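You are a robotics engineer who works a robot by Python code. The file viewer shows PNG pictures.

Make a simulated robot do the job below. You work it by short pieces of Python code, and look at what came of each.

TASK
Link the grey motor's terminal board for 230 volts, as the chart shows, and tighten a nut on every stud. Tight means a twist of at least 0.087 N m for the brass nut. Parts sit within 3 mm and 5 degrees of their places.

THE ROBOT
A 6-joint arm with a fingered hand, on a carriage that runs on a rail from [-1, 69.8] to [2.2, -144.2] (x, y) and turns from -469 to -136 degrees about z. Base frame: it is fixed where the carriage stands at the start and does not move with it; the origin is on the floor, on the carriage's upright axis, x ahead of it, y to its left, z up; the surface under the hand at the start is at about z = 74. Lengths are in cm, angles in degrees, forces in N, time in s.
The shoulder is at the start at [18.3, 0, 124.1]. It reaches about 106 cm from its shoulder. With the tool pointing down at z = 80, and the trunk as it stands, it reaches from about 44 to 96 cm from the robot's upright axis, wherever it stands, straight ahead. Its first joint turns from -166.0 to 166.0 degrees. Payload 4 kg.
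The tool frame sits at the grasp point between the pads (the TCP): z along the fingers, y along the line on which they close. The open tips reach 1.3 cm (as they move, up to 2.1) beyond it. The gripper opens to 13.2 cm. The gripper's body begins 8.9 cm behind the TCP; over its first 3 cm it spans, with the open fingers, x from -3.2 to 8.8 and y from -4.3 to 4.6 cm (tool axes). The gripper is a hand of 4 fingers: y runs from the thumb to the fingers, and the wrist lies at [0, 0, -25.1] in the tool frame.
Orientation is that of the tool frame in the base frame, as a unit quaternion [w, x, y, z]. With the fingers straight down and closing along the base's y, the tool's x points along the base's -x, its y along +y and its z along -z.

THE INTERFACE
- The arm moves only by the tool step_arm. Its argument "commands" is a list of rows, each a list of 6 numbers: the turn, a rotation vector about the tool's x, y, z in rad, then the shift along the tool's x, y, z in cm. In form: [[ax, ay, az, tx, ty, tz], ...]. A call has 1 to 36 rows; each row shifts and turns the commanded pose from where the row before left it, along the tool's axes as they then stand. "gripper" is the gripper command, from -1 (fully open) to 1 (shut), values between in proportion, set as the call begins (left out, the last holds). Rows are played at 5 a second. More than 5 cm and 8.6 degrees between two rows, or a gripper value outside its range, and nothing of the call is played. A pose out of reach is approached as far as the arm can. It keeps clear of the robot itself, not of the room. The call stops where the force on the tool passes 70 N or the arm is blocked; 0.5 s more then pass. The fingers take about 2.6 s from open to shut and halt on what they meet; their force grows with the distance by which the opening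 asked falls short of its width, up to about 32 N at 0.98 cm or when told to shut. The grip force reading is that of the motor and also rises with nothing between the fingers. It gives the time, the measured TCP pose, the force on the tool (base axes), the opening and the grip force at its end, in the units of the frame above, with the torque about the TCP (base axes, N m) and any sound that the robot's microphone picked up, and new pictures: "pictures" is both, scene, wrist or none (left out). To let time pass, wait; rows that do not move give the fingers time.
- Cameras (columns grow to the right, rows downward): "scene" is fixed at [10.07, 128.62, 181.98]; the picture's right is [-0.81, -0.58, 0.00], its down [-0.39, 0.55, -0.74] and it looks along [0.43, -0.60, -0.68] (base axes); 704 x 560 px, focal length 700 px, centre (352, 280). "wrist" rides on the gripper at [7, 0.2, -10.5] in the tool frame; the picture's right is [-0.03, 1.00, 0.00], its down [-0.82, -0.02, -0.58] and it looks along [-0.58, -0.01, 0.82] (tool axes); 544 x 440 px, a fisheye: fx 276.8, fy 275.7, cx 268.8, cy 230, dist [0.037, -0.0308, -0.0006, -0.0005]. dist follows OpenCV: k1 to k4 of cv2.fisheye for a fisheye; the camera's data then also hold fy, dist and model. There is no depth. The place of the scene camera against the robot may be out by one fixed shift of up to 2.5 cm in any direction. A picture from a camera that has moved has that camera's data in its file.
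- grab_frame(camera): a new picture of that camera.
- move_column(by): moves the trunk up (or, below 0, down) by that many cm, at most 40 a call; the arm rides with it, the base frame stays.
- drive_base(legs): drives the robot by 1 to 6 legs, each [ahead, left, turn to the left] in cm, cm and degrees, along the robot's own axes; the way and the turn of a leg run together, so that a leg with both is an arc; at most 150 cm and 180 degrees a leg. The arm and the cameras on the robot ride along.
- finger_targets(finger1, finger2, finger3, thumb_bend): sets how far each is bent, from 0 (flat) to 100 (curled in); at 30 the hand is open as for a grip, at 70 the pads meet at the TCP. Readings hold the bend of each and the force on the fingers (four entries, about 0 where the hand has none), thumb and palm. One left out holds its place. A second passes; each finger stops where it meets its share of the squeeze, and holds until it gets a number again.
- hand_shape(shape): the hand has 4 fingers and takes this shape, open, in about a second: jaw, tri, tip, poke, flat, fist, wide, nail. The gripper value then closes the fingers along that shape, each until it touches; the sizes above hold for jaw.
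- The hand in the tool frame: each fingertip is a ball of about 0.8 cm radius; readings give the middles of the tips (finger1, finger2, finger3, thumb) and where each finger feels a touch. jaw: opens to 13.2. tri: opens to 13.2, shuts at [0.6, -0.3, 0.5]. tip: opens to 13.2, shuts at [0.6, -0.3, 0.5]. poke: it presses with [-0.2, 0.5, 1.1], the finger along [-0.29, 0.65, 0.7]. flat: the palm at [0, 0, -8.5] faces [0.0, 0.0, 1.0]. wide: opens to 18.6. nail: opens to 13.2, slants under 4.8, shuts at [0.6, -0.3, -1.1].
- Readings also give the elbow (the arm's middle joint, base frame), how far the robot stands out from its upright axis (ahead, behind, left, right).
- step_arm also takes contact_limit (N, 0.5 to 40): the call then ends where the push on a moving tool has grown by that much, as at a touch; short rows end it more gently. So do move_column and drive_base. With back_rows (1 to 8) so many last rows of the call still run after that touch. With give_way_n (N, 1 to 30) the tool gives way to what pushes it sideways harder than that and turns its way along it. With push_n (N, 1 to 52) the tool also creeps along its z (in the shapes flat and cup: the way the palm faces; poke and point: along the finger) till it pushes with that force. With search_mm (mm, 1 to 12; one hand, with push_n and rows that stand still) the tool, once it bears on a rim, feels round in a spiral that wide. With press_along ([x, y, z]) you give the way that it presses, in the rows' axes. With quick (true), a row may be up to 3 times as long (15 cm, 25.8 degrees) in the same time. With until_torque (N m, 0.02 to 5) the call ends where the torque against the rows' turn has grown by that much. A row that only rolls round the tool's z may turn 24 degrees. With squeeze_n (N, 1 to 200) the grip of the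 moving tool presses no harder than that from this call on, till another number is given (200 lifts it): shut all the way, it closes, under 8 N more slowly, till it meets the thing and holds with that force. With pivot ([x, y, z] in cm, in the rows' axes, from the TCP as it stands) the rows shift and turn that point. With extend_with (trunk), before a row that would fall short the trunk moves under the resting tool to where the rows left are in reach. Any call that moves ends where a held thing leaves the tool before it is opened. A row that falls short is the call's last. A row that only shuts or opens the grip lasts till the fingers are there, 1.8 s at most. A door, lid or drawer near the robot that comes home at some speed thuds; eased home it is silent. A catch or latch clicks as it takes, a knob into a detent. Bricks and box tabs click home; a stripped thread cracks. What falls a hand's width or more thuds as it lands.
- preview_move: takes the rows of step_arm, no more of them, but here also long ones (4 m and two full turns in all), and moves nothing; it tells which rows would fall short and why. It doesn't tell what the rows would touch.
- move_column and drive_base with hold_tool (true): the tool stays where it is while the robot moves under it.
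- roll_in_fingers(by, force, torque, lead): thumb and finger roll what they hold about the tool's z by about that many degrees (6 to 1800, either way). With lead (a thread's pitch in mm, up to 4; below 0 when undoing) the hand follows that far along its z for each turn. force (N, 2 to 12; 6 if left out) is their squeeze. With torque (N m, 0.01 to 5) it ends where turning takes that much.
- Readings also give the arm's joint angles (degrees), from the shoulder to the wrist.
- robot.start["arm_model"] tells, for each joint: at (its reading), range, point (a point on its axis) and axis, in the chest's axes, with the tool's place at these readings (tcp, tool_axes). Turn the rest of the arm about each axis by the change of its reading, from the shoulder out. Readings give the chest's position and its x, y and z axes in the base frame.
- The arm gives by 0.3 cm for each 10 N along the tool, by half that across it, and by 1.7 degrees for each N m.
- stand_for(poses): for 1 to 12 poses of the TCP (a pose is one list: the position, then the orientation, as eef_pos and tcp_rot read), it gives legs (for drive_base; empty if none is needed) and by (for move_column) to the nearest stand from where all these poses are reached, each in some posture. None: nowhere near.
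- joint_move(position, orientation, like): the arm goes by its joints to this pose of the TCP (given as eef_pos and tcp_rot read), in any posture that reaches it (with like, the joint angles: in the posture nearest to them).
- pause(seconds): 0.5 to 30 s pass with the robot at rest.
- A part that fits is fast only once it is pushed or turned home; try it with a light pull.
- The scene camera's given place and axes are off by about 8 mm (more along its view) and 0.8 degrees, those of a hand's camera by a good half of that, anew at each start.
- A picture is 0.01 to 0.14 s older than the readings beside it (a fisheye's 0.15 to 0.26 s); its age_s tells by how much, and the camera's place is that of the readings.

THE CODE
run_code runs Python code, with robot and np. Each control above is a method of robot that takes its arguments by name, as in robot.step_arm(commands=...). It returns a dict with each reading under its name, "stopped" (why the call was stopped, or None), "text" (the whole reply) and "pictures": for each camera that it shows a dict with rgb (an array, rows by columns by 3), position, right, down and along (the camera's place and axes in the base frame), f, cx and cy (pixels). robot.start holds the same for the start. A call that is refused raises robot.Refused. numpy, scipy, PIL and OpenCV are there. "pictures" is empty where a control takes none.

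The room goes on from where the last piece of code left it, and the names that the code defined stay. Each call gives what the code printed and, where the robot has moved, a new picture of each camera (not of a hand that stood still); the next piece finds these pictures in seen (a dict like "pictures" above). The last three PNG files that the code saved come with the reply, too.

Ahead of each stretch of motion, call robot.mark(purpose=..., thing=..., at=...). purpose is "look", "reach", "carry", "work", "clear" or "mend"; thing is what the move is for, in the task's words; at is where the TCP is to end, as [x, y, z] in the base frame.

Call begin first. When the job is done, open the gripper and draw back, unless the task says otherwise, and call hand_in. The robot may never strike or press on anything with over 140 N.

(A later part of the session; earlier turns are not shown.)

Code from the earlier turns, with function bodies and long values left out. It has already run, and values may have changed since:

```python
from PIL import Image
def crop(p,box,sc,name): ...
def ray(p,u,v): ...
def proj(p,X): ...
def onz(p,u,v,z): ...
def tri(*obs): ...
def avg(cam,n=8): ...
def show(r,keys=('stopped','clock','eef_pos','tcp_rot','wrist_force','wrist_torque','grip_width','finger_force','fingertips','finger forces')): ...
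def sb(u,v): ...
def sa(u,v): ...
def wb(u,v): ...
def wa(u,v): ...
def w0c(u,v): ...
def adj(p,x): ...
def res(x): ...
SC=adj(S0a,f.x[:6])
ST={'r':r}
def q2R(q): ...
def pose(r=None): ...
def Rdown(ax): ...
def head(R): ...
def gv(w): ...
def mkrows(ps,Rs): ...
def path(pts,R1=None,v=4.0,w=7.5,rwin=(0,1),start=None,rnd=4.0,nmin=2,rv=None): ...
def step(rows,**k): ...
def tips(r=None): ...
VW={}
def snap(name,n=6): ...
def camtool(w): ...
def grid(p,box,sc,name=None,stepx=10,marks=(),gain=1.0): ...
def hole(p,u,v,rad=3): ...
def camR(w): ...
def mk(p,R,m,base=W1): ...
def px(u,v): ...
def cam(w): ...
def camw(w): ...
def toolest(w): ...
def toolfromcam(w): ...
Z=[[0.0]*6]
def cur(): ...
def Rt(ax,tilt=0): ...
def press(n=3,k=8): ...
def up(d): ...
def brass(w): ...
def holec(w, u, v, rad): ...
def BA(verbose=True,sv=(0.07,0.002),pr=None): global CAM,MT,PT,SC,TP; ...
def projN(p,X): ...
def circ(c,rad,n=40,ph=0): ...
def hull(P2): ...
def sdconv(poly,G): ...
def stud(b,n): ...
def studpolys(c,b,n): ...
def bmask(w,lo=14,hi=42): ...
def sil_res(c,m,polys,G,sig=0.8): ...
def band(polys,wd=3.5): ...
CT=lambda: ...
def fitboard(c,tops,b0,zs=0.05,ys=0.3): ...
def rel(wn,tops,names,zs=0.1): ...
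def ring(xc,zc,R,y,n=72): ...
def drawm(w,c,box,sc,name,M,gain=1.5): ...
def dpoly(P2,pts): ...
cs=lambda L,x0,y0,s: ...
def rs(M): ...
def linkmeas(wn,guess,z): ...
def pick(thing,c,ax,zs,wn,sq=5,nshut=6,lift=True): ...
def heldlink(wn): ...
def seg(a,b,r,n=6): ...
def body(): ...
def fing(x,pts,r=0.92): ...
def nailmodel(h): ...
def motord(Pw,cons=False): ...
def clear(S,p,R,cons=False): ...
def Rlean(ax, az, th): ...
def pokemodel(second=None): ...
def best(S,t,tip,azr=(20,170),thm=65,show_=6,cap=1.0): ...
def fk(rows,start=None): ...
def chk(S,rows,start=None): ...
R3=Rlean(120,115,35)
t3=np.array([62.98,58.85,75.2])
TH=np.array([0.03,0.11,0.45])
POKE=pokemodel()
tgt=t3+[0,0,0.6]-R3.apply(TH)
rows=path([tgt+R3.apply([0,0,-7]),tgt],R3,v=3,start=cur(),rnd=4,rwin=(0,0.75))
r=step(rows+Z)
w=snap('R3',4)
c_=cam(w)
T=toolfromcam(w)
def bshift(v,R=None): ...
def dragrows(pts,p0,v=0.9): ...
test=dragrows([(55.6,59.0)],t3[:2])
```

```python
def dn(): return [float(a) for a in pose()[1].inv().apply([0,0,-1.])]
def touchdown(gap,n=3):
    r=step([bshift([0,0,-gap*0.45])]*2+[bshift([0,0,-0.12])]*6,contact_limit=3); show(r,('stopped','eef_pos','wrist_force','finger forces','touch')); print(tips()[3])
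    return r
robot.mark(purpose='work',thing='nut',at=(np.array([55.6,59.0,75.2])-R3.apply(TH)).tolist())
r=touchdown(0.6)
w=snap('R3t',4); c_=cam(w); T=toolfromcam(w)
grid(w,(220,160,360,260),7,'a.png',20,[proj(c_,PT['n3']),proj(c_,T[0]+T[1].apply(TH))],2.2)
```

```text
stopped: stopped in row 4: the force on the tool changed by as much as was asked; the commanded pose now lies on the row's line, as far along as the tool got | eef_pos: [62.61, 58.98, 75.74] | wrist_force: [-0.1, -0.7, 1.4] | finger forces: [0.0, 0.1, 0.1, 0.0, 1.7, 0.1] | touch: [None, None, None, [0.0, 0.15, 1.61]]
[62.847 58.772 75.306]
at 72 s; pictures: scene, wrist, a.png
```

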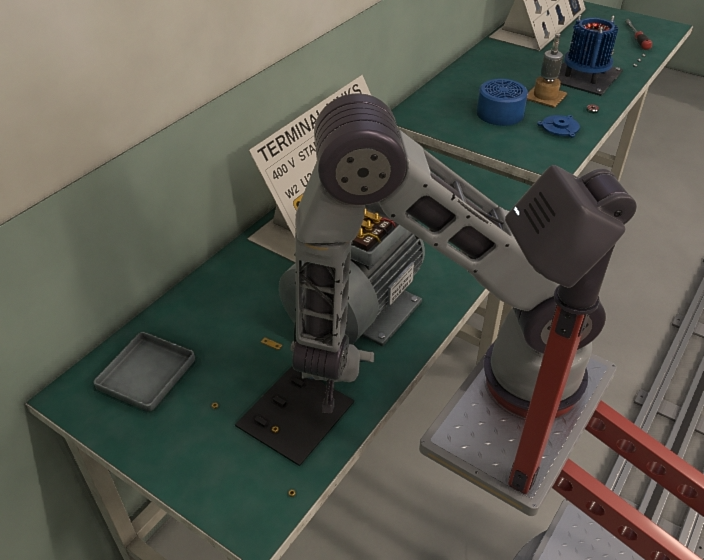

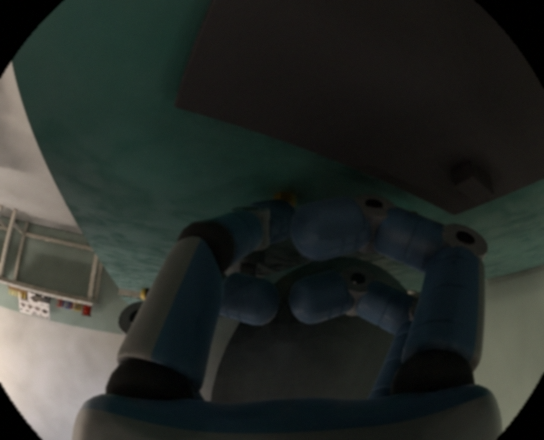

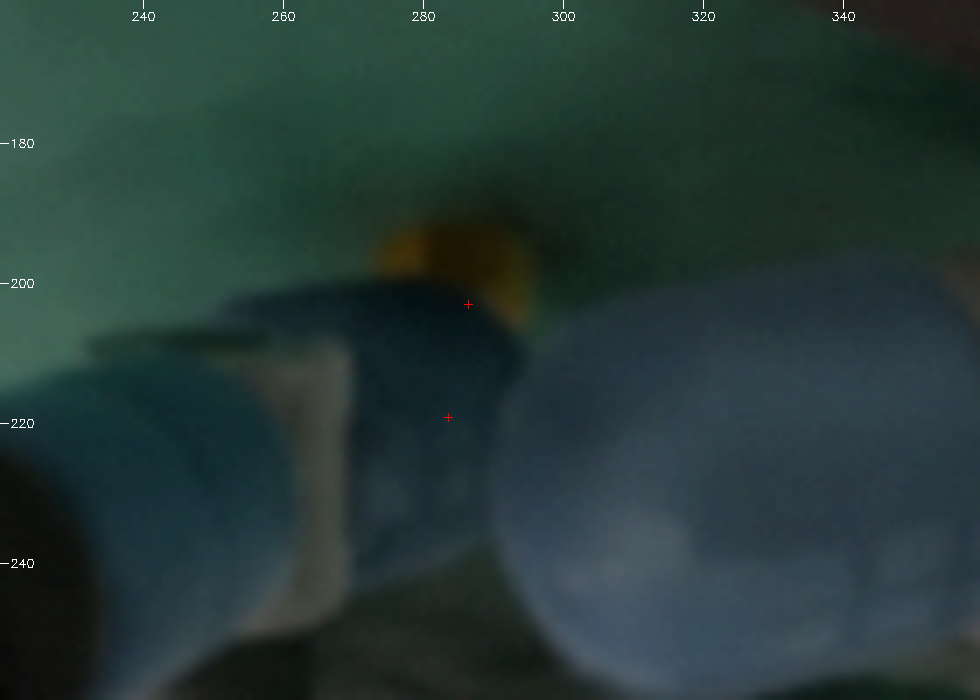

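```python
NA=np.array([0.15,0.25,1.57]); T=toolfromcam(VW['R3t']); a=T[0]+T[1].apply(NA); print(a)
d=np.array([62.98,58.85,0])-a; d[2]=0; print(d)
r=step([bshift([0,0,0.3]),bshift(d*0.6+[0,0,0.1]),bshift(d*0.4-[0,0,0.15])]+[bshift([0,0,-0.12])]*7,contact_limit=3); show(r,('stopped','eef_pos','wrist_force','finger forces','touch'))
w=snap('R3u',4); c_=cam(w); T=toolfromcam(w); print(T[0]+T[1].apply(NA))
grid(w,(220,160,360,260),7,'a.png',20,[proj(c_,PT['n3']),proj(c_,T[0]+T[1].apply(NA))],2.2)
```

```text
[63.155 58.376 74.305]
[-0.175  0.474  0.   ]
stopped: stopped in row 9: the force on the tool changed by as much as was asked; the commanded pose now lies on the row's line, as far along as the tool got | eef_pos: [62.53, 59.45, 75.7] | wrist_force: [0.5, 0.5, 2.4] | finger forces: [0.1, 0.0, 0.0, 0.1, 2.6, 0.0] | touch: [None, None, None, [0.2, -0.1, 1.3]]
[63.089 58.853 74.3  ]
at 74 s; pictures: scene, wrist, a.png
```

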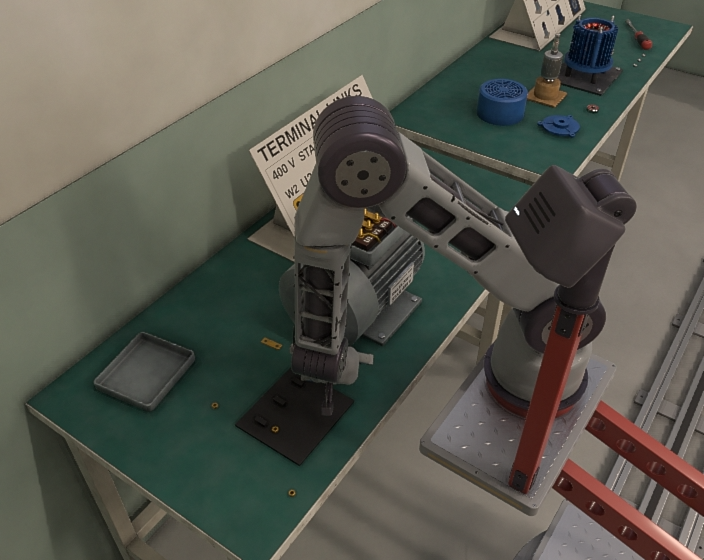

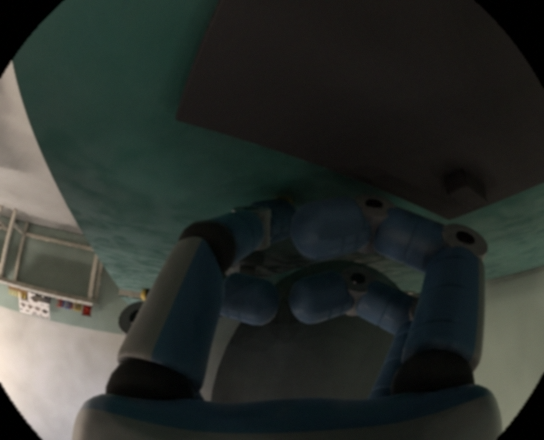

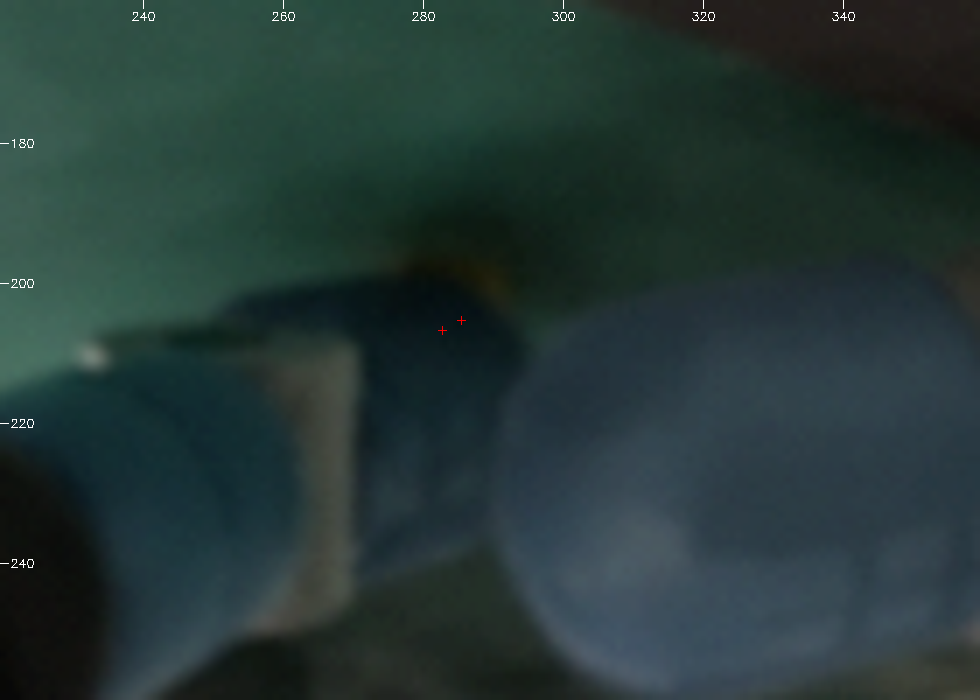

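```python
rows=dragrows([(55.6,59.0)],np.array([62.98,58.85]),v=0.8)
r=step(rows,push_n=3,press_along=dn()); show(r,('stopped','eef_pos','wrist_force','finger forces','touch'))
w=snap('R3v',4); a=grid(w,(220,160,360,260),5,None,20,[],2.2)
r=step([bshift([0,0.1,0.5]),bshift([0,0.3,1.0])]+Z); show(r,('stopped','eef_pos','wrist_force'))
w=snap('R3w',4); b=grid(w,(220,140,360,240),5,None,20,[],2.2); Image.fromarray(np.hstack([a,b])).save('a.png')
```

```text
stopped: None | eef_pos: [55.18, 59.71, 75.27] | wrist_force: [1.9, 0.4, 3.2] | finger forces: [0.0, 0.0, 0.0, 0.1, 4.1, 0.0] | touch: [None, None, None, [0.06, 0.27, 1.43]]
stopped: None | eef_pos: [55.11, 60.07, 76.46] | wrist_force: [-1.5, -1.0, -0.2]
at 78 s; pictures: scene, wrist, a.png
```

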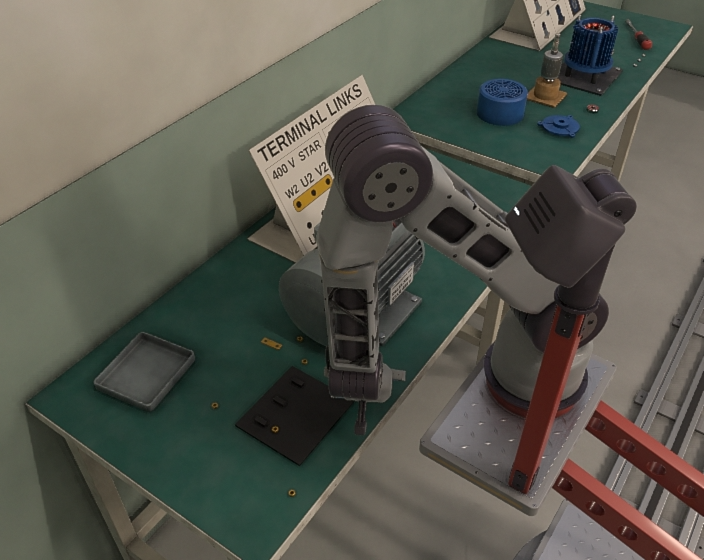

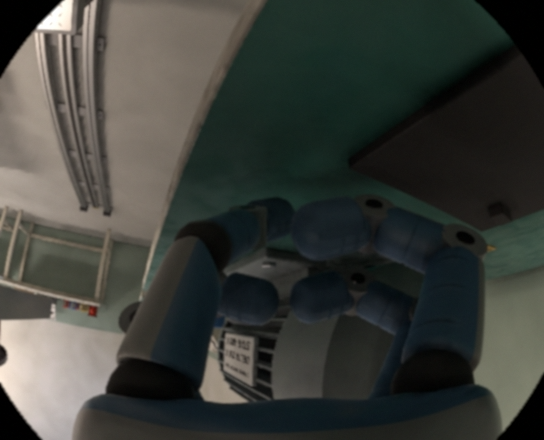

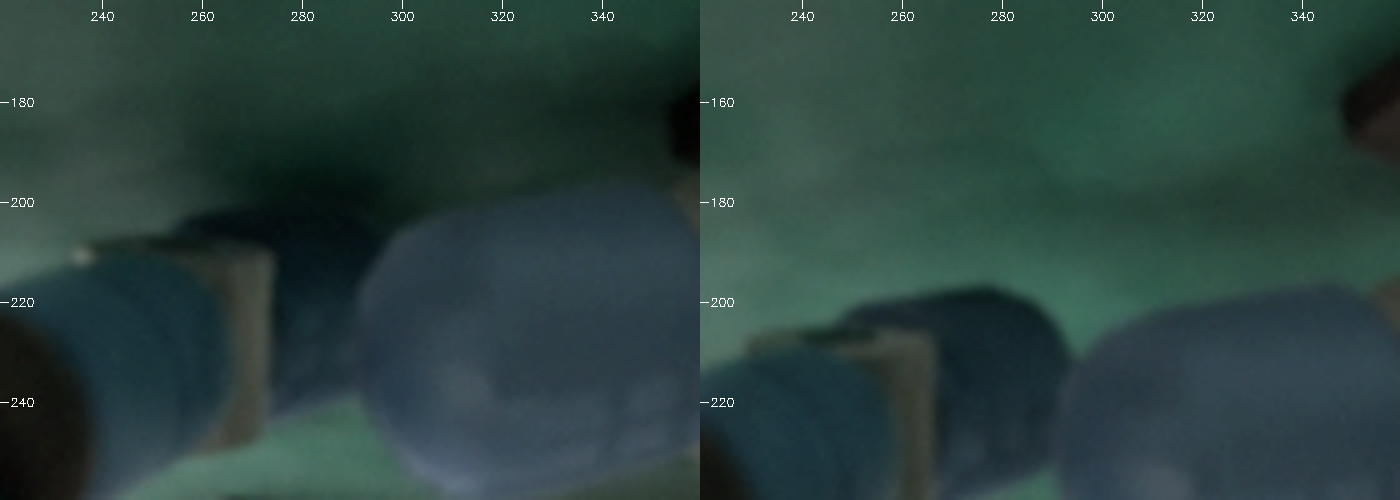

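```python
def nailmodel(h,second=None):
    S=body()
    for x in(1.8,-1.8):
        for sg in(1,-1):
            pts=[(h,-1.1),(h+1.9,-2.0),(h*0.55+4.4,-4.8),(2.6,-8.7)]
            if x<0 and second: pts=second
            S+=fing(x,[(sg*a,b) for a,b in pts],0.88)
    return np.array(S)
WIDE=[(7.4,0.5),(7.3,-1.6),(6.2,-4.9),(2.6,-8.7)]
def pinchpose(c,ax,tilt,zs=73.97,off=0.0):
    # nail corner on the surface; the ball centres over c
    R=Rt(ax,tilt); s=1 if tilt>=0 else -1
    ball=np.array([1.8*s,0,-1.1]); hgt=max(0.82,0.55*abs(np.sin(np.radians(tilt)))+0.83*np.cos(np.radians(tilt)))
    return np.r_[c[0],c[1],zs+hgt]-R.apply(ball+[0,0,0]),R
def srch(S,c,axs,tilts,n=6):
    out=[]
    for ax in axs:
        for t in tilts:
            p,R=pinchpose(c,ax,t); m_=S[np.abs(np.abs(S[:,0])-1.8)+np.abs(S[:,2]+1.1)>1.2] if t==0 else S[(S[:,2]<-1.6)|(S[:,0]*np.sign(t)<0)]
            a=clear(S,p,R)[0]; b_=clear(m_,p,R)[1]; out.append((min(a,b_+0.4,1.0)-abs(t)*0.003,ax,t,a,b_,clear(S,p,R,True)[0]))
    out.sort(reverse=True); [print('  ',np.round(x,2)) for x in out[:n]]
NM=nailmodel(1.7); NW=nailmodel(1.7,WIDE)
print('n1'); srch(NM,[74.9,56.8],range(0,360,5),range(-65,66,5))
print('n1 wide'); srch(NW,[74.9,56.8],range(0,120,5),range(0,66,5))
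print('n2'); srch(NM,[70.3,61.0],range(0,360,5),range(0,66,5))
print('n3'); srch(NM,[62.98,58.85],range(0,360,5),range(0,66,5))
for dx in(0,0.8,1.5):
    print('L2',dx); srch(nailmodel(2.0),[78.93+dx,60.95+dx*.1],[0,6,12,18,174,180,186,192,198],range(-45,46,5),4)
```

```text
n1
   [ -1.97 230.   -65.    -1.78   0.27  -2.09]
   [-1.97 50.   65.   -1.78 -1.82 -2.09]
   [-2.   40.   45.   -1.87  0.59 -2.34]
   [ -2.05 225.   -55.    -1.89   0.45  -2.27]
   [-2.05 45.   55.   -1.89  0.24 -2.27]
   [ -2.07 225.   -65.    -1.87   0.27  -1.89]
n1 wide
   [ 0.04 55.   55.    0.21  0.24 -0.45]
   [-0.1  50.   55.    0.06  0.24 -0.44]
   [-0.33 45.   55.   -0.16  0.24 -0.44]
   [-0.33 60.   50.   -0.18  0.53 -1.29]
   [-0.39 60.   55.   -0.23  0.24 -1.16]
   [-0.39 40.   55.   -0.23  0.24 -0.59]
n2
   [-0.14 90.   20.   -0.08  0.74 -1.19]
   [-0.18 90.   15.   -0.13  0.74 -1.14]
   [-0.18 90.   50.   -0.03  0.53 -0.12]
   [-0.18 90.   55.    0.16 -0.41  0.13]
   [-0.18 85.   55.    0.01 -0.41 -0.01]
   [-0.23 90.   25.   -0.15  0.74 -1.07]
n3
   [ -0.13 130.    30.    -0.04   0.72  -1.17]
   [ -0.14 130.    35.    -0.04   0.69  -1.04]
   [ -0.19 125.    50.    -0.04   0.53  -0.79]
   [ -0.22 130.    40.    -0.1    0.65  -0.89]
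   [ -0.22 120.    55.    -0.06  -0.41  -0.8 ]
   [ -0.23 125.    55.    -0.06  -0.41  -0.58]
L2 0
   [  0.21 198.   -45.     0.35   0.59  -0.02]
   [ 0.21 18.   45.    0.35  0.59 -0.02]
   [  0.14 198.   -40.     0.26   0.65  -0.01]
   [ 0.14 18.   40.    0.26  0.65 -0.01]
L2 0.8
   [  0.82 198.   -45.     0.95   0.59   0.53]
   [ 0.82 18.   45.    0.95  0.59  0.53]
   [  0.74 198.   -40.     0.86   0.65   0.53]
   [ 0.74 18.   40.    0.86  0.65  0.53]
L2 1.5
   [ 0.91 18.   30.    1.28  0.72  1.13]
   [  0.9  198.   -35.     1.32   0.69   0.71]
   [ 0.9  18.   35.    1.33  0.69  1.06]
   [  0.89 192.   -35.     1.     0.69   0.87]
at 78 s; pictures: none, as the robot has not moved
```

```python
tgt=np.array([60.5,63.5,81.0])
rows=path([cur()[0]+[0.5,1.5,3.5],tgt],None,v=3,start=cur()); chk(POKE,rows)
robot.mark(purpose='mend',thing='nut',at=tgt.tolist())
r=step(rows); 
r=robot.finger_targets(finger1=63,finger2=30,finger3=30,thumb_bend=63); ST['r']=r; print(r['text'])
w=snap('FT',4); c_=cam(w); grid(w,(0,0,544,440),2,'a.png',40,[proj(c_,PT['n3']),proj(c_,PT['n2']),proj(c_,PT['n1'])],1.6)
```

```text
clear motor 5.12 table 2.88 cons 3.86 [3 0 3] 4
clock: 80.5
eef_pos: [60.47, 63.39, 81.1]
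tcp_rot: [0.245, 0.478, 0.825, -0.175]
wrist_force: [0.0, 0.1, -0.8]
mean force: [0.14, 0.09, 0.27]
wrist_torque: [-0.01, 0.02, 0.02]
grip_width: 2.85
finger_force: 0.0
shape: fingers
bend: [82.0, 78.0, 78.0, 32.0]
finger forces: [0.0, 0.0, 0.0, 0.0, 0.0, 0.1]
fingertips: [[1.8, 0.57, -2.94], [-1.88, 1.27, -2.77], [-1.88, -1.35, -2.78], [0.62, -1.01, 0.92]]
joint angles: [-48.2, 32.8, 0.0, 135.1, -52.8, 41.2, 67.6]
elbow: [46.73, 68.02, 137.73]
trunk travel left (down, up): [-35.7, 27.1]
robot x, y, heading: [-0.9, 47.99, -0.2]
stands out: [67.6, 30.0, 44.8, 215.5]
chest position: [29.14, 48.1, 104.23]
chest axes: [[1.0, 0.0, 0.0], [0.0, 1.0, 0.0], [0.0, 0.0, 1.0]]
at 80 s; pictures: scene, wrist, a.png
```

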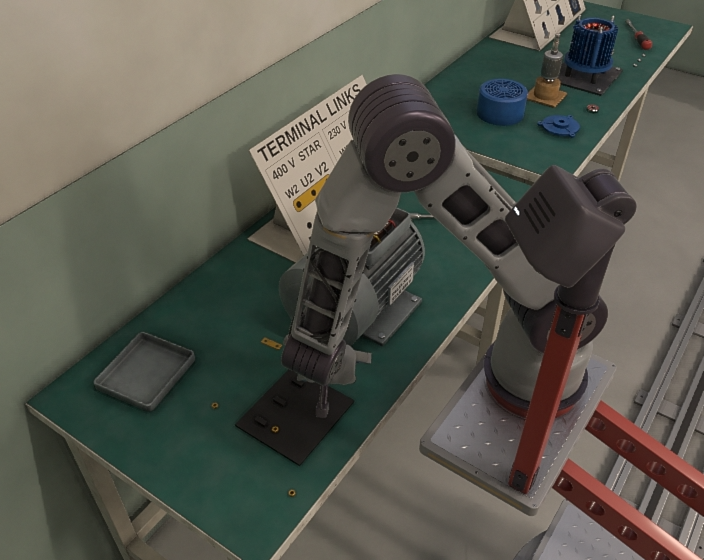

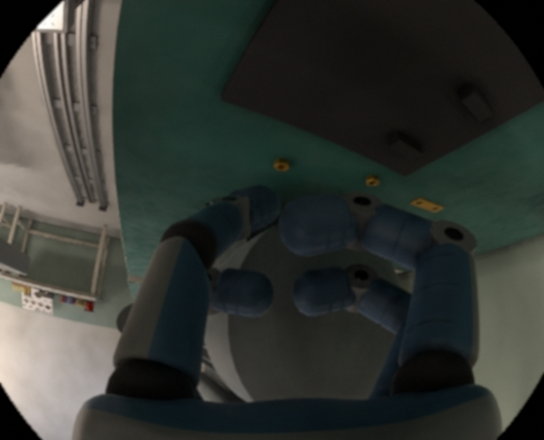

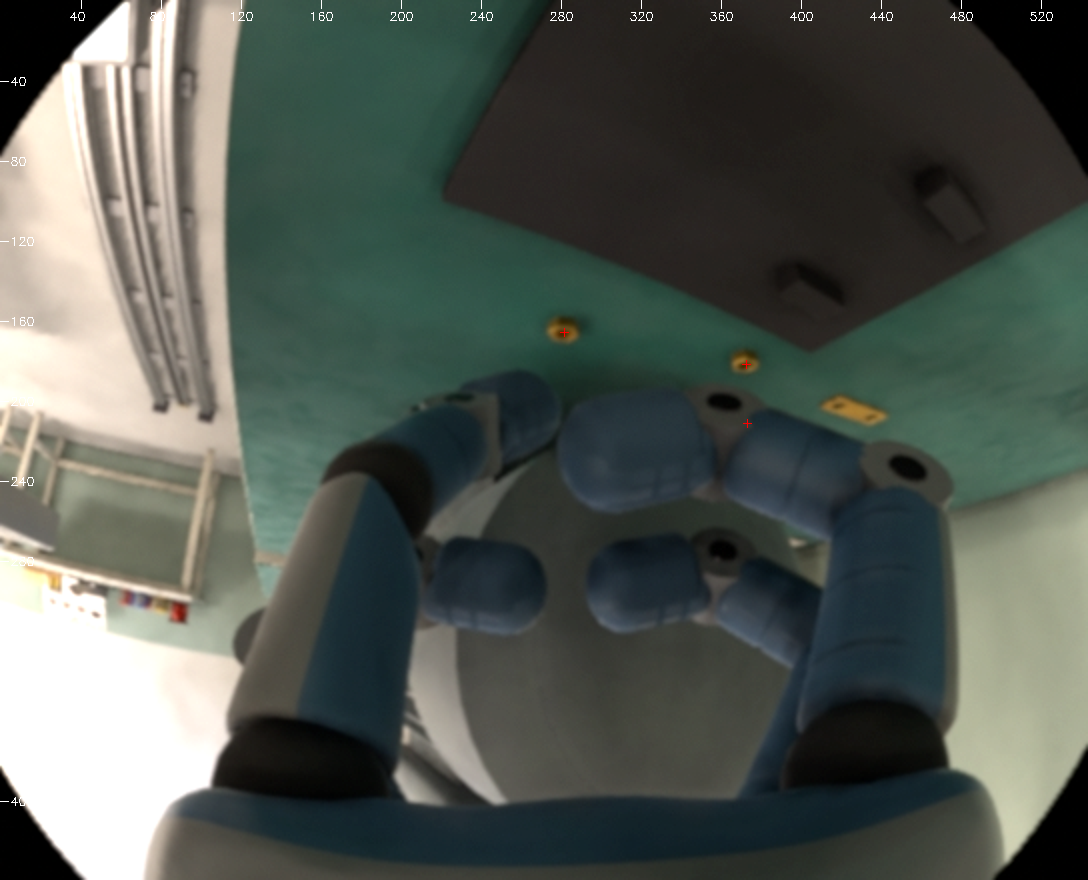

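```python
r=robot.pause(seconds=1.0); ST['r']=r; show(r,('clock','shape','bend','fingertips','finger forces','grip_width'))
```

```text
clock: 81.5 | shape: fingers | bend: [84.0, 76.0, 76.0, 32.0] | fingertips: [[1.79, 0.13, -2.91], [-1.84, 1.47, -2.51], [-1.78, -1.38, -2.49], [1.51, -2.0, 1.26]] | finger forces: [0.0, 0.0, 0.1, 0.0, 0.0, 0.1] | grip_width: 3.06
at 81 s; pictures: scene, wrist
```

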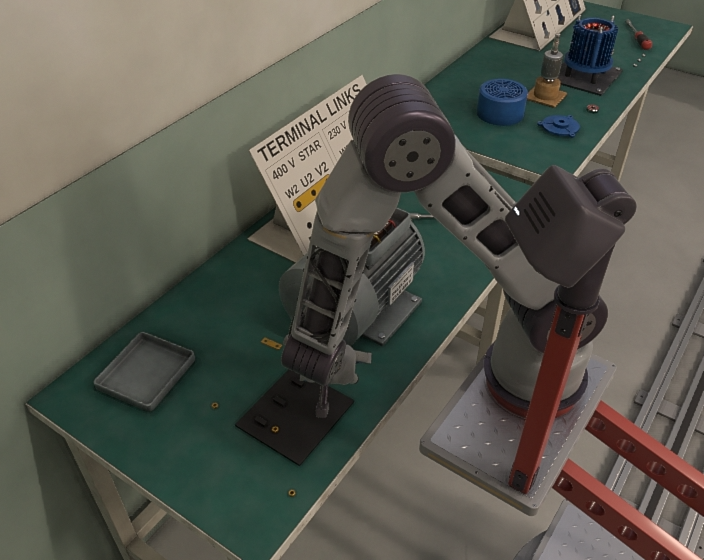

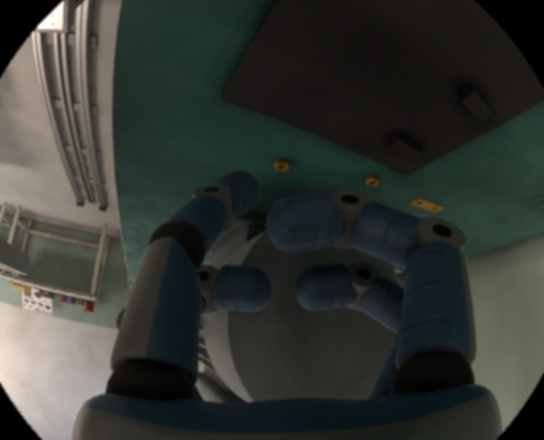

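```python
r=step(Z*3,squeeze_n=200); show(r,('clock','shape','bend','fingertips','finger forces','grip_width'))
```

```text
clock: 82.6 | shape: fingers | bend: [76.0, 65.0, 65.0, 35.0] | fingertips: [[1.79, 0.33, -1.08], [-1.83, 2.41, -0.91], [-1.84, -2.45, -0.86], [1.93, -2.26, 0.54]] | finger forces: [0.1, 0.0, 0.0, 0.0, 0.0, 0.0] | grip_width: 1.62
at 83 s; pictures: scene, wrist
```

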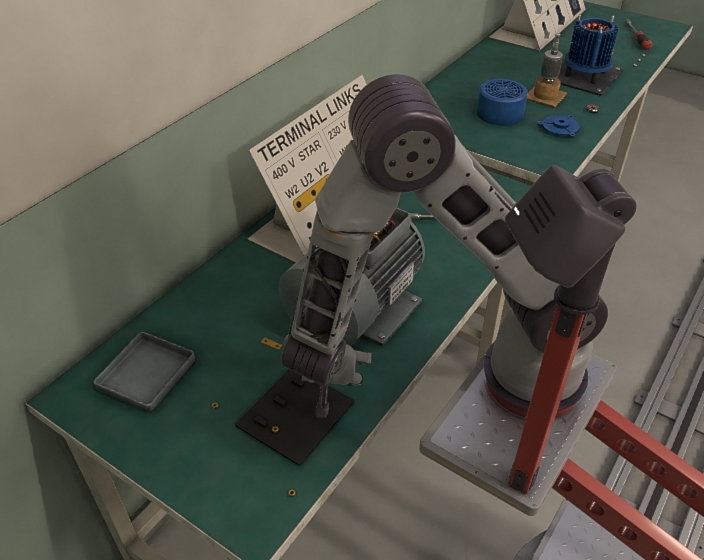

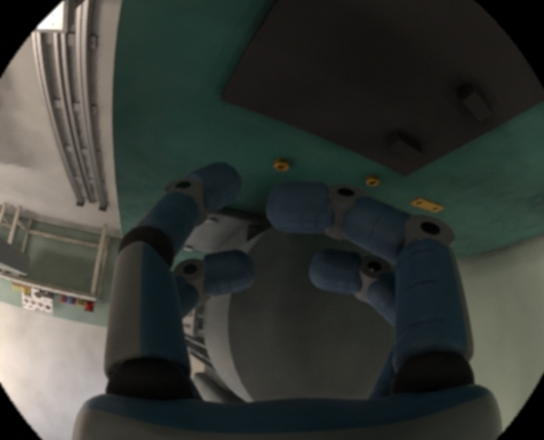

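```python
r=robot.pause(seconds=2.0); ST['r']=r; show(r,('clock','shape','bend','fingertips','finger forces','grip_width'))
w=snap('FT',4); grid(w,(0,0,544,440),2,'a.png',40,[proj(CT(),t) for t in r['fingertips']],1.8)
```

```text
clock: 84.6 | shape: fingers | bend: [63.0, 37.0, 37.0, 63.0] | fingertips: [[1.84, 2.08, 0.55], [-1.74, 6.21, 0.68], [-1.75, -6.26, 0.75], [1.81, -1.94, 0.42]] | finger forces: [0.0, 0.0, 0.0, 0.1, 0.0, 0.0] | grip_width: 2.37
at 85 s; pictures: scene, wrist, a.png
```

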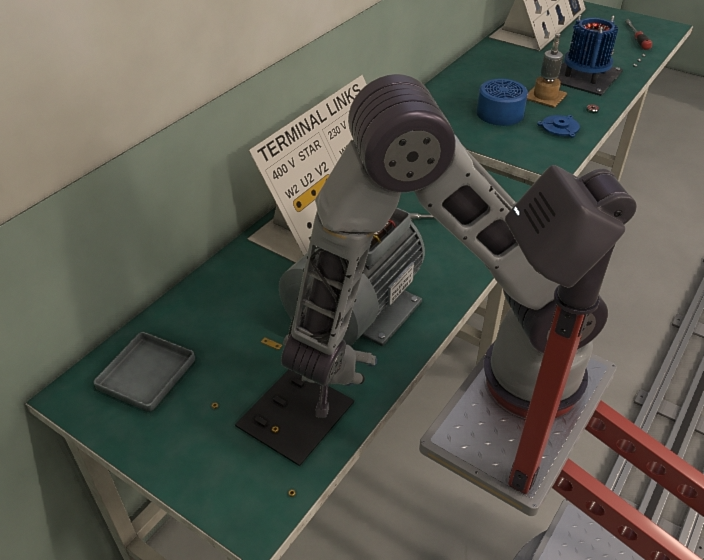

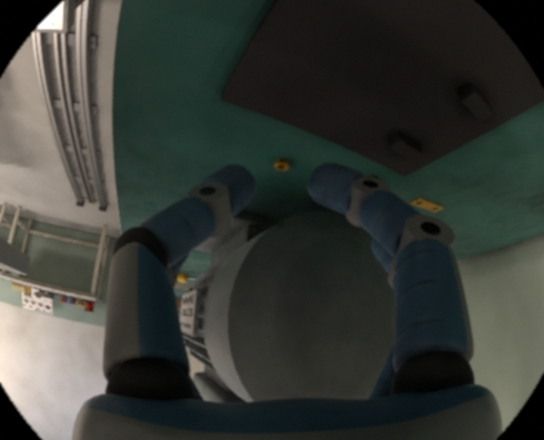

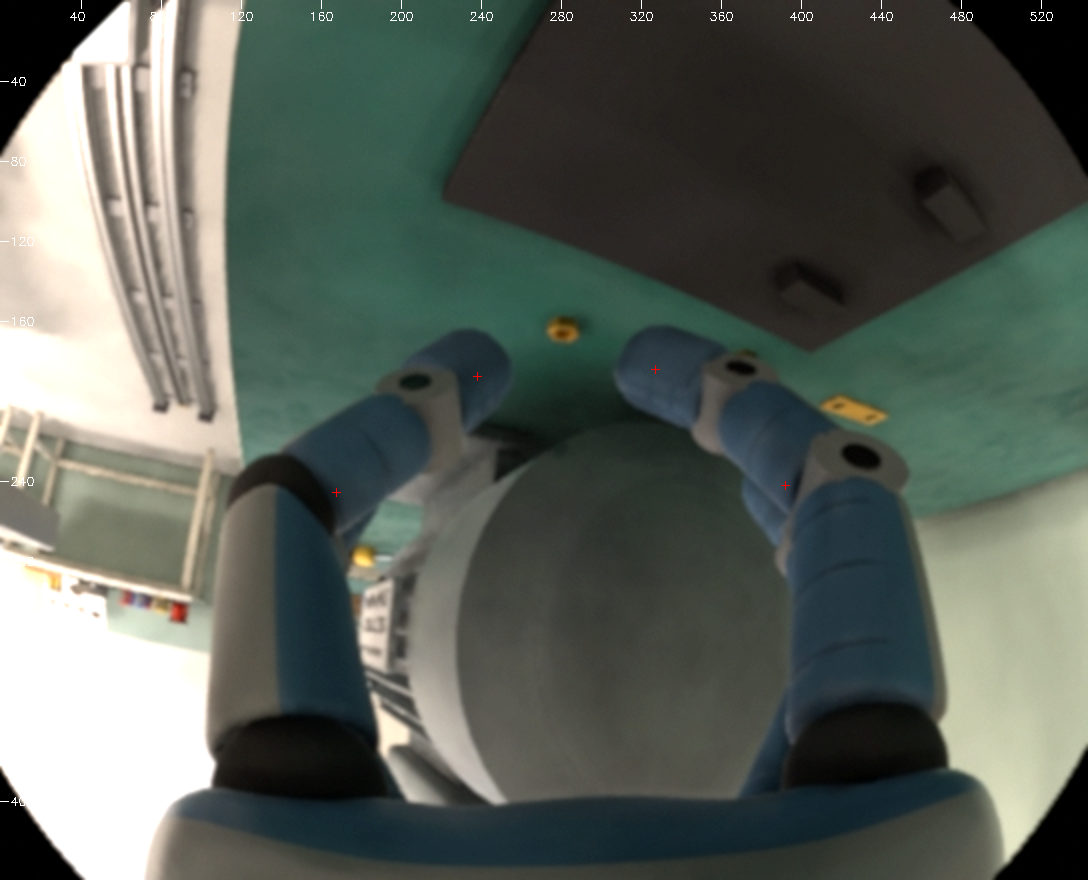

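```python
ct=CT()
for uv,xx in [((370,184),2.65),((207,190),2.65),((430,228),2.65)]:
    o_,d_=ray(ct,*uv); print(uv,o_+d_*(xx-o_[0])/d_[0])
w=VW['W0']
for uv,xx in [((448,192),2.65),((467,239),2.65),((420,261),-.95),((112,198),2.65)]:
    o_,d_=ray(ct,*uv); print('open',uv,o_+d_*(xx-o_[0])/d_[0])
def jawpts(h):
    t=(h-2.0)/5.4
    return [(h,0.5),(3.45+t*3.4,-1.05-t*0.5),(4.85+t*1.1,-4.3-t*0.6),(2.6,-8.7)]
def jawmodel(h1,h2):
    S=body()
    for x,h in((1.8,h1),(-1.8,h2)):
        for sg in(1,-1): S+=fing(x,[(sg*a,b) for a,b in jawpts(h)],0.88)
    return np.array(S)
JB=np.array([1.8,0,0.5])
def jpose(c,ax,tilt,h=1.0,zs=73.97):
    R=Rt(ax,tilt); return np.r_[c[0],c[1],zs+h]-R.apply(JB),R
def srch(S,c,axs,tilts,n=5,cap=1.2):
    out=[]
    for ax in axs:
        for t in tilts:
            p,R=jpose(c,ax,t); m_=S[(S[:,2]<-0.5)|(S[:,0]<0)]
            a=clear(S,p,R)[0]; b_=clear(m_,p,R)[1]; cc=clear(S,p,R,True)[0]; out.append((min(a,b_+0.3,cc+0.5,cap)-abs(t)*0.003,ax,t,a,b_,cc))
    out.sort(reverse=True); [print('  ',np.round(x,2)) for x in out[:n]]
JW=jawmodel(1.7,7.4)
print('n1'); srch(JW,[74.9,56.8],range(0,120,5),range(0,66,5))
print('n2'); srch(JW,[70.3,61.0],range(30,150,5),range(0,66,5))
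print('n3'); srch(JW,[62.98,58.85],range(60,220,5),range(0,66,5))
for dx in(0,0.8):
    for h2 in (1.0,7.4):
        print('L2',dx,h2); srch(jawmodel(1.7,h2),[78.93+dx,60.95+dx*.1],[0,6,12,18,24,30,36],range(0,56,5),3)
print('L2 lengthwise'); srch(jawmodel(3.0,7.4),[78.93,60.95],[96],range(0,56,5),3)
```

```text
(370, 184) [ 2.65   3.504 -1.068]
(207, 190) [ 2.65  -2.884 -1.409]
(430, 228) [ 2.65   4.657 -4.165]
open (448, 192) [ 2.65   6.999 -1.586]
open (467, 239) [ 2.65   5.83  -4.811]
open (420, 261) [-0.95   6.585 -1.836]
open (112, 198) [ 2.65  -6.977 -1.643]
n1
   [ 0.49 50.   55.    0.65  0.79  0.17]
   [ 0.42 55.   55.    0.64  0.79  0.08]
   [ 0.38 45.   55.    0.54  0.79  0.26]
   [ 0.24 55.   60.    0.83  0.12  0.11]
   [ 0.24 50.   60.    1.03  0.12  0.2 ]
n2
   [ 0.71 90.   55.    1.68  0.58  0.43]
   [ 0.66 90.   50.    1.55  0.87  0.31]
   [ 0.63 90.   45.    1.45  0.95  0.27]
   [ 0.56 90.   40.    1.37  1.01  0.18]
   [ 0.49 90.   35.    1.33  1.08  0.09]
n3
   [  1.1  125.    35.     1.47   1.08   0.74]
   [  1.1  120.    35.     1.37   1.08   0.91]
   [  1.08 140.    40.     1.28   1.01   0.98]
   [  1.08 135.    40.     1.55   1.01   1.1 ]
   [  1.08 130.    40.     1.84   1.01   1.25]
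L2 0 1.0
   [ 0.83 36.   55.    1.69  0.79  0.5 ]
   [ 0.81 30.   55.    1.55  0.79  0.47]
   [ 0.75 36.   35.    0.98  1.08  0.35]
L2 0 7.4
   [ 1.11 36.   30.    1.77  1.13  1.39]
   [ 1.11 30.   30.    1.31  1.13  1.08]
   [ 1.1  36.   35.    2.34  1.08  2.08]
L2 0.8 1.0
   [ 1.12 36.   25.    1.32  1.17  1.07]
   [ 1.11 36.   30.    1.45  1.13  0.96]
   [ 1.1  36.   35.    1.55  1.08  0.89]
L2 0.8 7.4
   [ 1.12 36.   25.    1.88  1.17  1.41]
   [ 1.12 30.   25.    1.44  1.17  1.15]
   [ 1.11 36.   30.    2.55  1.13  2.18]
L2 lengthwise
   [-0.82 96.   55.   -0.65  0.85 -0.68]
   [-0.9  96.   50.   -0.75  0.93 -0.93]
   [-0.96 96.   45.   -0.82  1.01 -1.16]
at 85 s; pictures: none, as the robot has not moved
```

```python
JW2=jawmodel(2.0,7.4)
def jhover(c,ax,tilt,via=(),name='J',thing='nut',h=1.55,rwin=(0,0.7),v=3,back=4,S=None,go=True):
    p,R=jpose(c,ax,tilt,h)
    rows=path(list(via)+([p+R.apply([0,0,-back*0.6])+[0,0,back*0.4]] if back else [])+[p],R,v=v,start=cur(),rnd=3,rwin=rwin); chk(JW2 if S is None else S,rows)
    pv=robot.preview_move(commands=rows)['text']; print(pv.split('\n')[0])
    if not go or 'every row' not in pv: print(pv); return None
    robot.mark(purpose='reach',thing=thing,at=p.tolist())
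    r=step(rows+Z*2); show(r,('stopped','clock','eef_pos','wrist_force','joint angles','fingertips')); print(p)
    w=snap(name,4); c_=cam(w); T=toolfromcam(w)
    grid(w,(200,110,380,240),6,'a.png',20,[proj(c_,np.r_[c[0],c[1],74.45]),proj(c_,np.r_[(T[0]+T[1].apply(JB))[:2],74.45])],2.2)
    return w
c3=onz(cam(VW['FT']),281,166.3,74.45); print(c3)
w=jhover([62.97,58.86],125,35,name='J3',back=2)
```

```text
[62.941 58.762 74.45 ]
clear motor 1.41 table 0.69 cons 0.71 [3 3 3] 4
every row is in reach
stopped: None | clock: 85.9 | eef_pos: [63.65, 57.95, 77.13] | wrist_force: [-0.4, -0.4, 0.9] | joint angles: [-39.5, 37.9, 0.0, 140.8, -83.4, 35.3, 87.4] | fingertips: [[1.84, 2.08, 0.55], [-1.83, 7.5, 0.5], [-1.86, -7.46, 0.53], [1.81, -1.94, 0.42]]
[63.651 57.887 76.962]
at 86 s; pictures: scene, wrist, a.png
```

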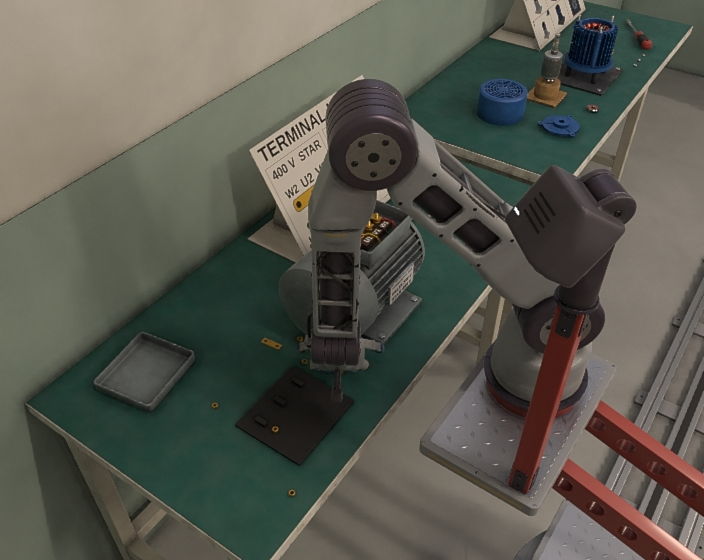

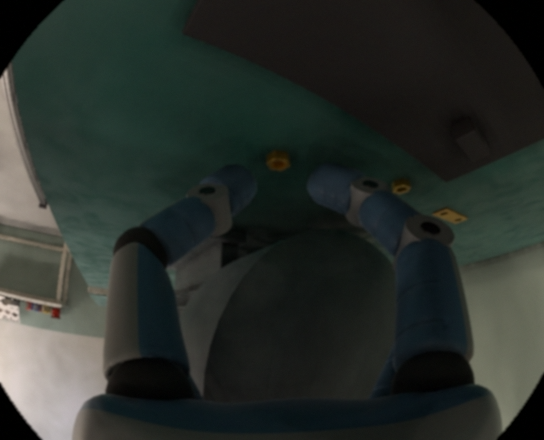

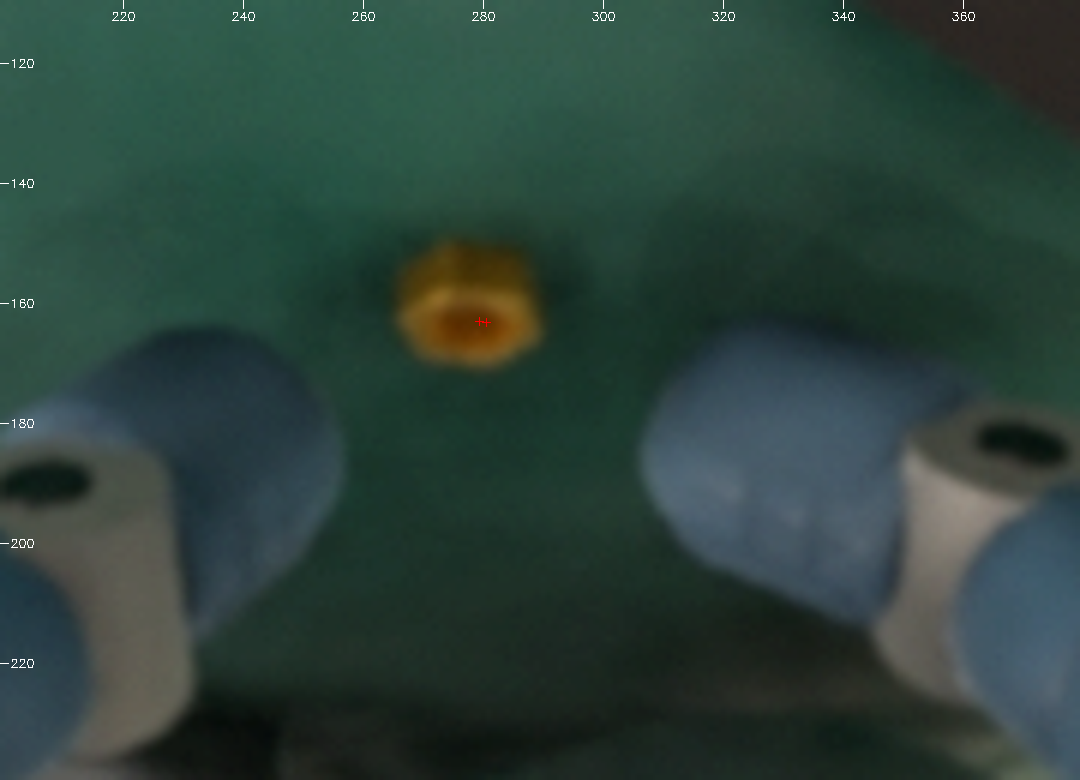

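```python
def jpinch(gap=0.6,dxy=(0,0),b=70):
    r=step([bshift([dxy[0],dxy[1],-gap*0.45]),bshift([0,0,-gap*0.45])]+[bshift([0,0,-0.12])]*6,contact_limit=3,squeeze_n=8)
    show(r,('stopped','eef_pos','wrist_force','finger forces','touch')); print(tips()[[0,3]])
    r=robot.finger_targets(finger1=b,thumb_bend=b); ST['r']=r; show(r,('clock','bend','fingertips','wrist_force','finger forces','touch'))
    return r
r=jpinch(0.65,pose()[1].apply([0,-0.1,0])[:2])
w=snap('J3c2',4); grid(w,(200,110,380,240),6,'a.png',20,[],2.2)
```

```text
stopped: stopped in row 5: the force on the tool changed by as much as was asked; the commanded pose now lies on the row's line, as far along as the tool got | eef_pos: [63.81, 57.98, 76.52] | wrist_force: [0.0, -0.2, -0.8] | finger forces: [0.6, 0.0, 0.1, 0.1, 0.1, 0.0] | touch: [[2.37, 1.87, 1.43], None, None, None]
[[64.624 60.056 75.041]
 [61.447 57.794 75.088]]
clock: 88.6 | bend: [65.0, 30.0, 30.0, 72.0] | fingertips: [[1.82, 1.62, 0.6], [-1.83, 7.5, 0.5], [-1.86, -7.46, 0.53], [1.9, -0.41, 0.33]] | wrist_force: [-0.1, -0.9, 2.6] | finger forces: [2.1, 0.0, 0.0, 0.0, 0.2, 0.0] | touch: [[2.32, 1.55, 1.53], None, None, None]
at 89 s; pictures: scene, wrist, a.png
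```

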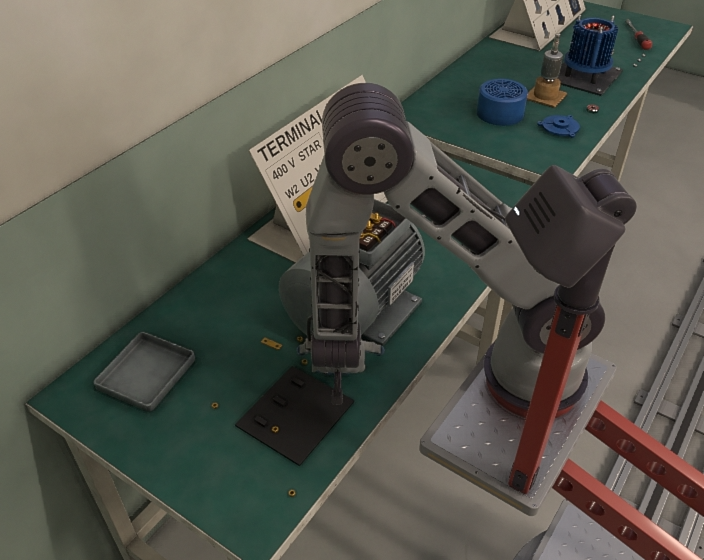

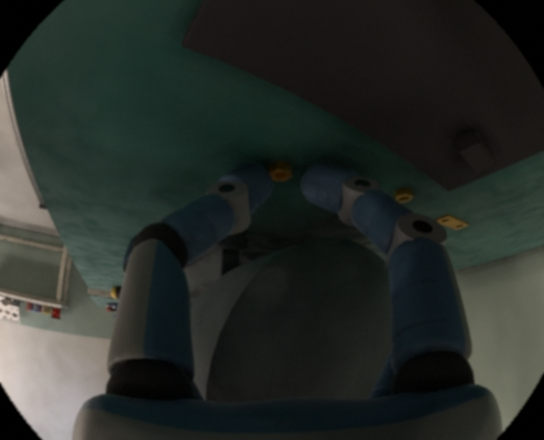

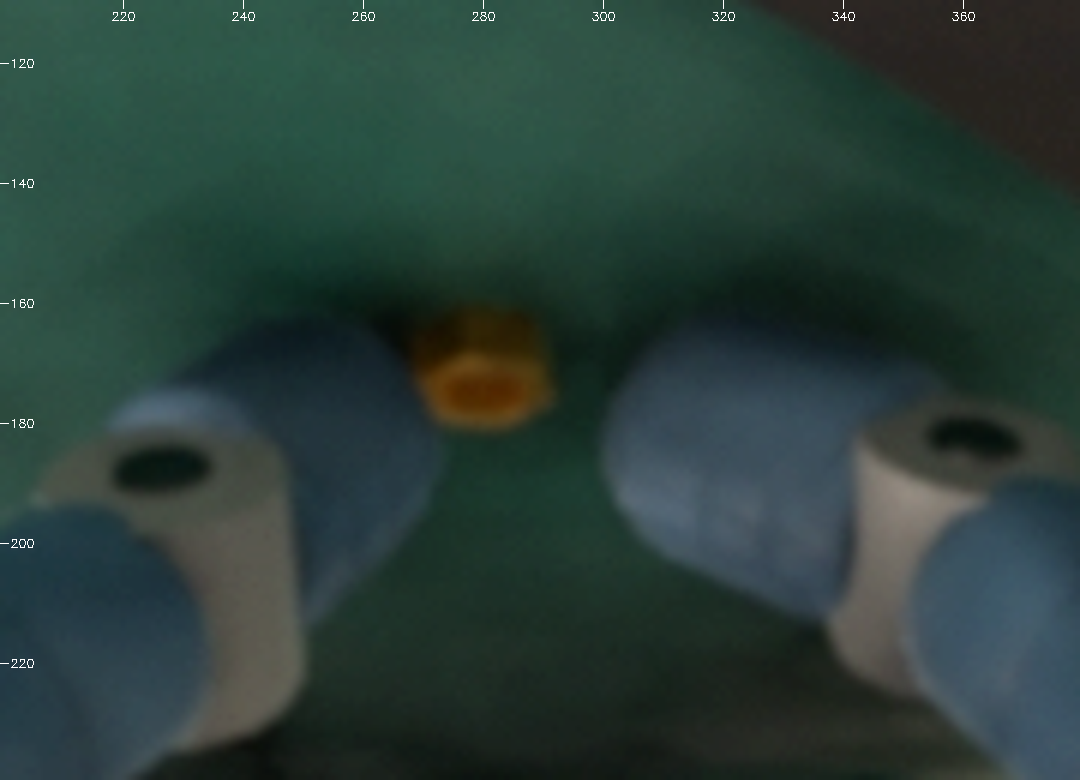

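```python
r=step([bshift([0,0,0.1])]+Z*2); show(r,('clock','eef_pos','bend','fingertips','wrist_force','finger forces','touch'))
w=snap('J3c3',4); grid(w,(200,110,380,240),6,'a.png',20,[],2.2)
```

```text
clock: 89.4 | eef_pos: [63.54, 57.94, 76.74] | bend: [65.0, 30.0, 30.0, 70.0] | fingertips: [[1.82, 1.62, 0.6], [-1.83, 7.5, 0.5], [-1.86, -7.46, 0.53], [1.8, -0.9, 0.5]] | wrist_force: [-0.6, -0.8, -0.6] | finger forces: [0.0, 0.0, 0.1, 0.0, 0.0, 0.0] | touch: None
at 89 s; pictures: scene, wrist, a.png
```

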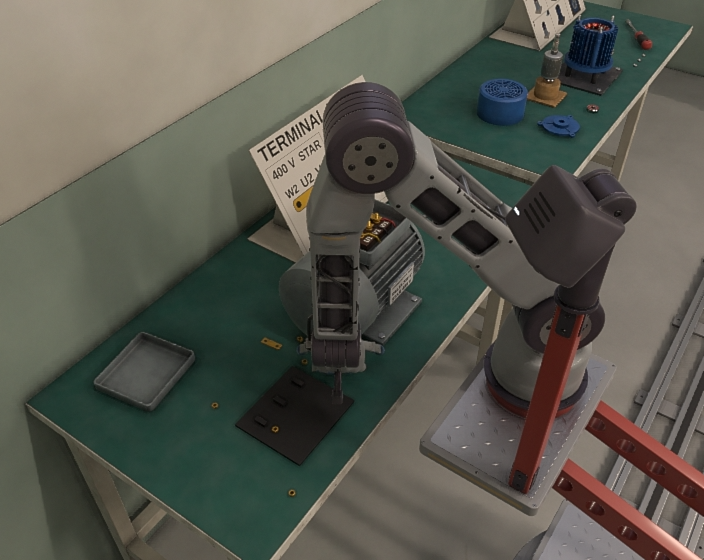

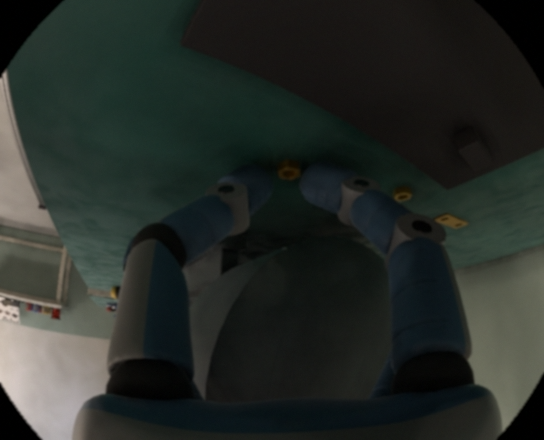

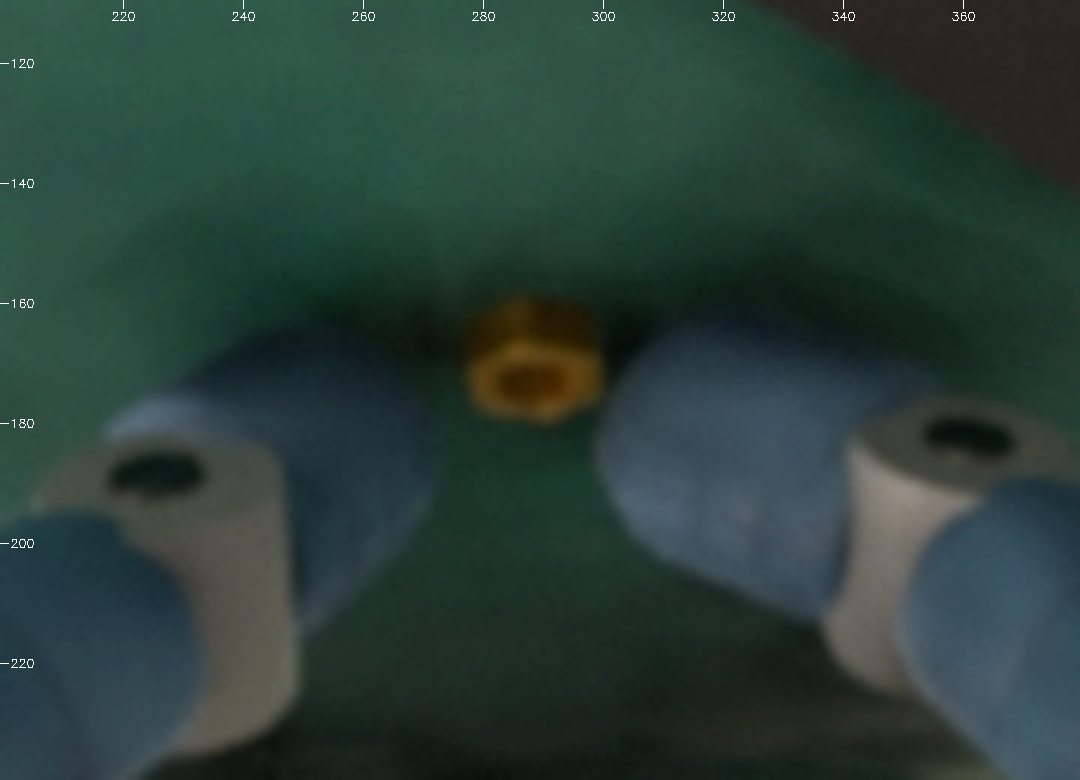

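```python
r=step([bshift(pose()[1].apply([0,0.12,0])+[0,0,-0.1])]+Z)
r=robot.finger_targets(finger1=71,thumb_bend=71); ST['r']=r; show(r,('clock','eef_pos','bend','fingertips','wrist_force','finger forces','touch'))
w=snap('J3c4',4); grid(w,(200,110,380,240),6,'a.png',20,[],2.2)
```

```text
clock: 90.8 | eef_pos: [63.77, 58.09, 76.68] | bend: [67.0, 30.0, 30.0, 71.0] | fingertips: [[1.77, 1.34, 0.62], [-1.83, 7.5, 0.5], [-1.86, -7.46, 0.53], [1.94, -0.56, 0.45]] | wrist_force: [0.4, 0.0, 0.8] | finger forces: [0.8, 0.0, 0.0, 0.0, 0.1, 0.1] | touch: [[2.2, 1.08, 1.4], None, None, None]
at 91 s; pictures: scene, wrist, a.png
```

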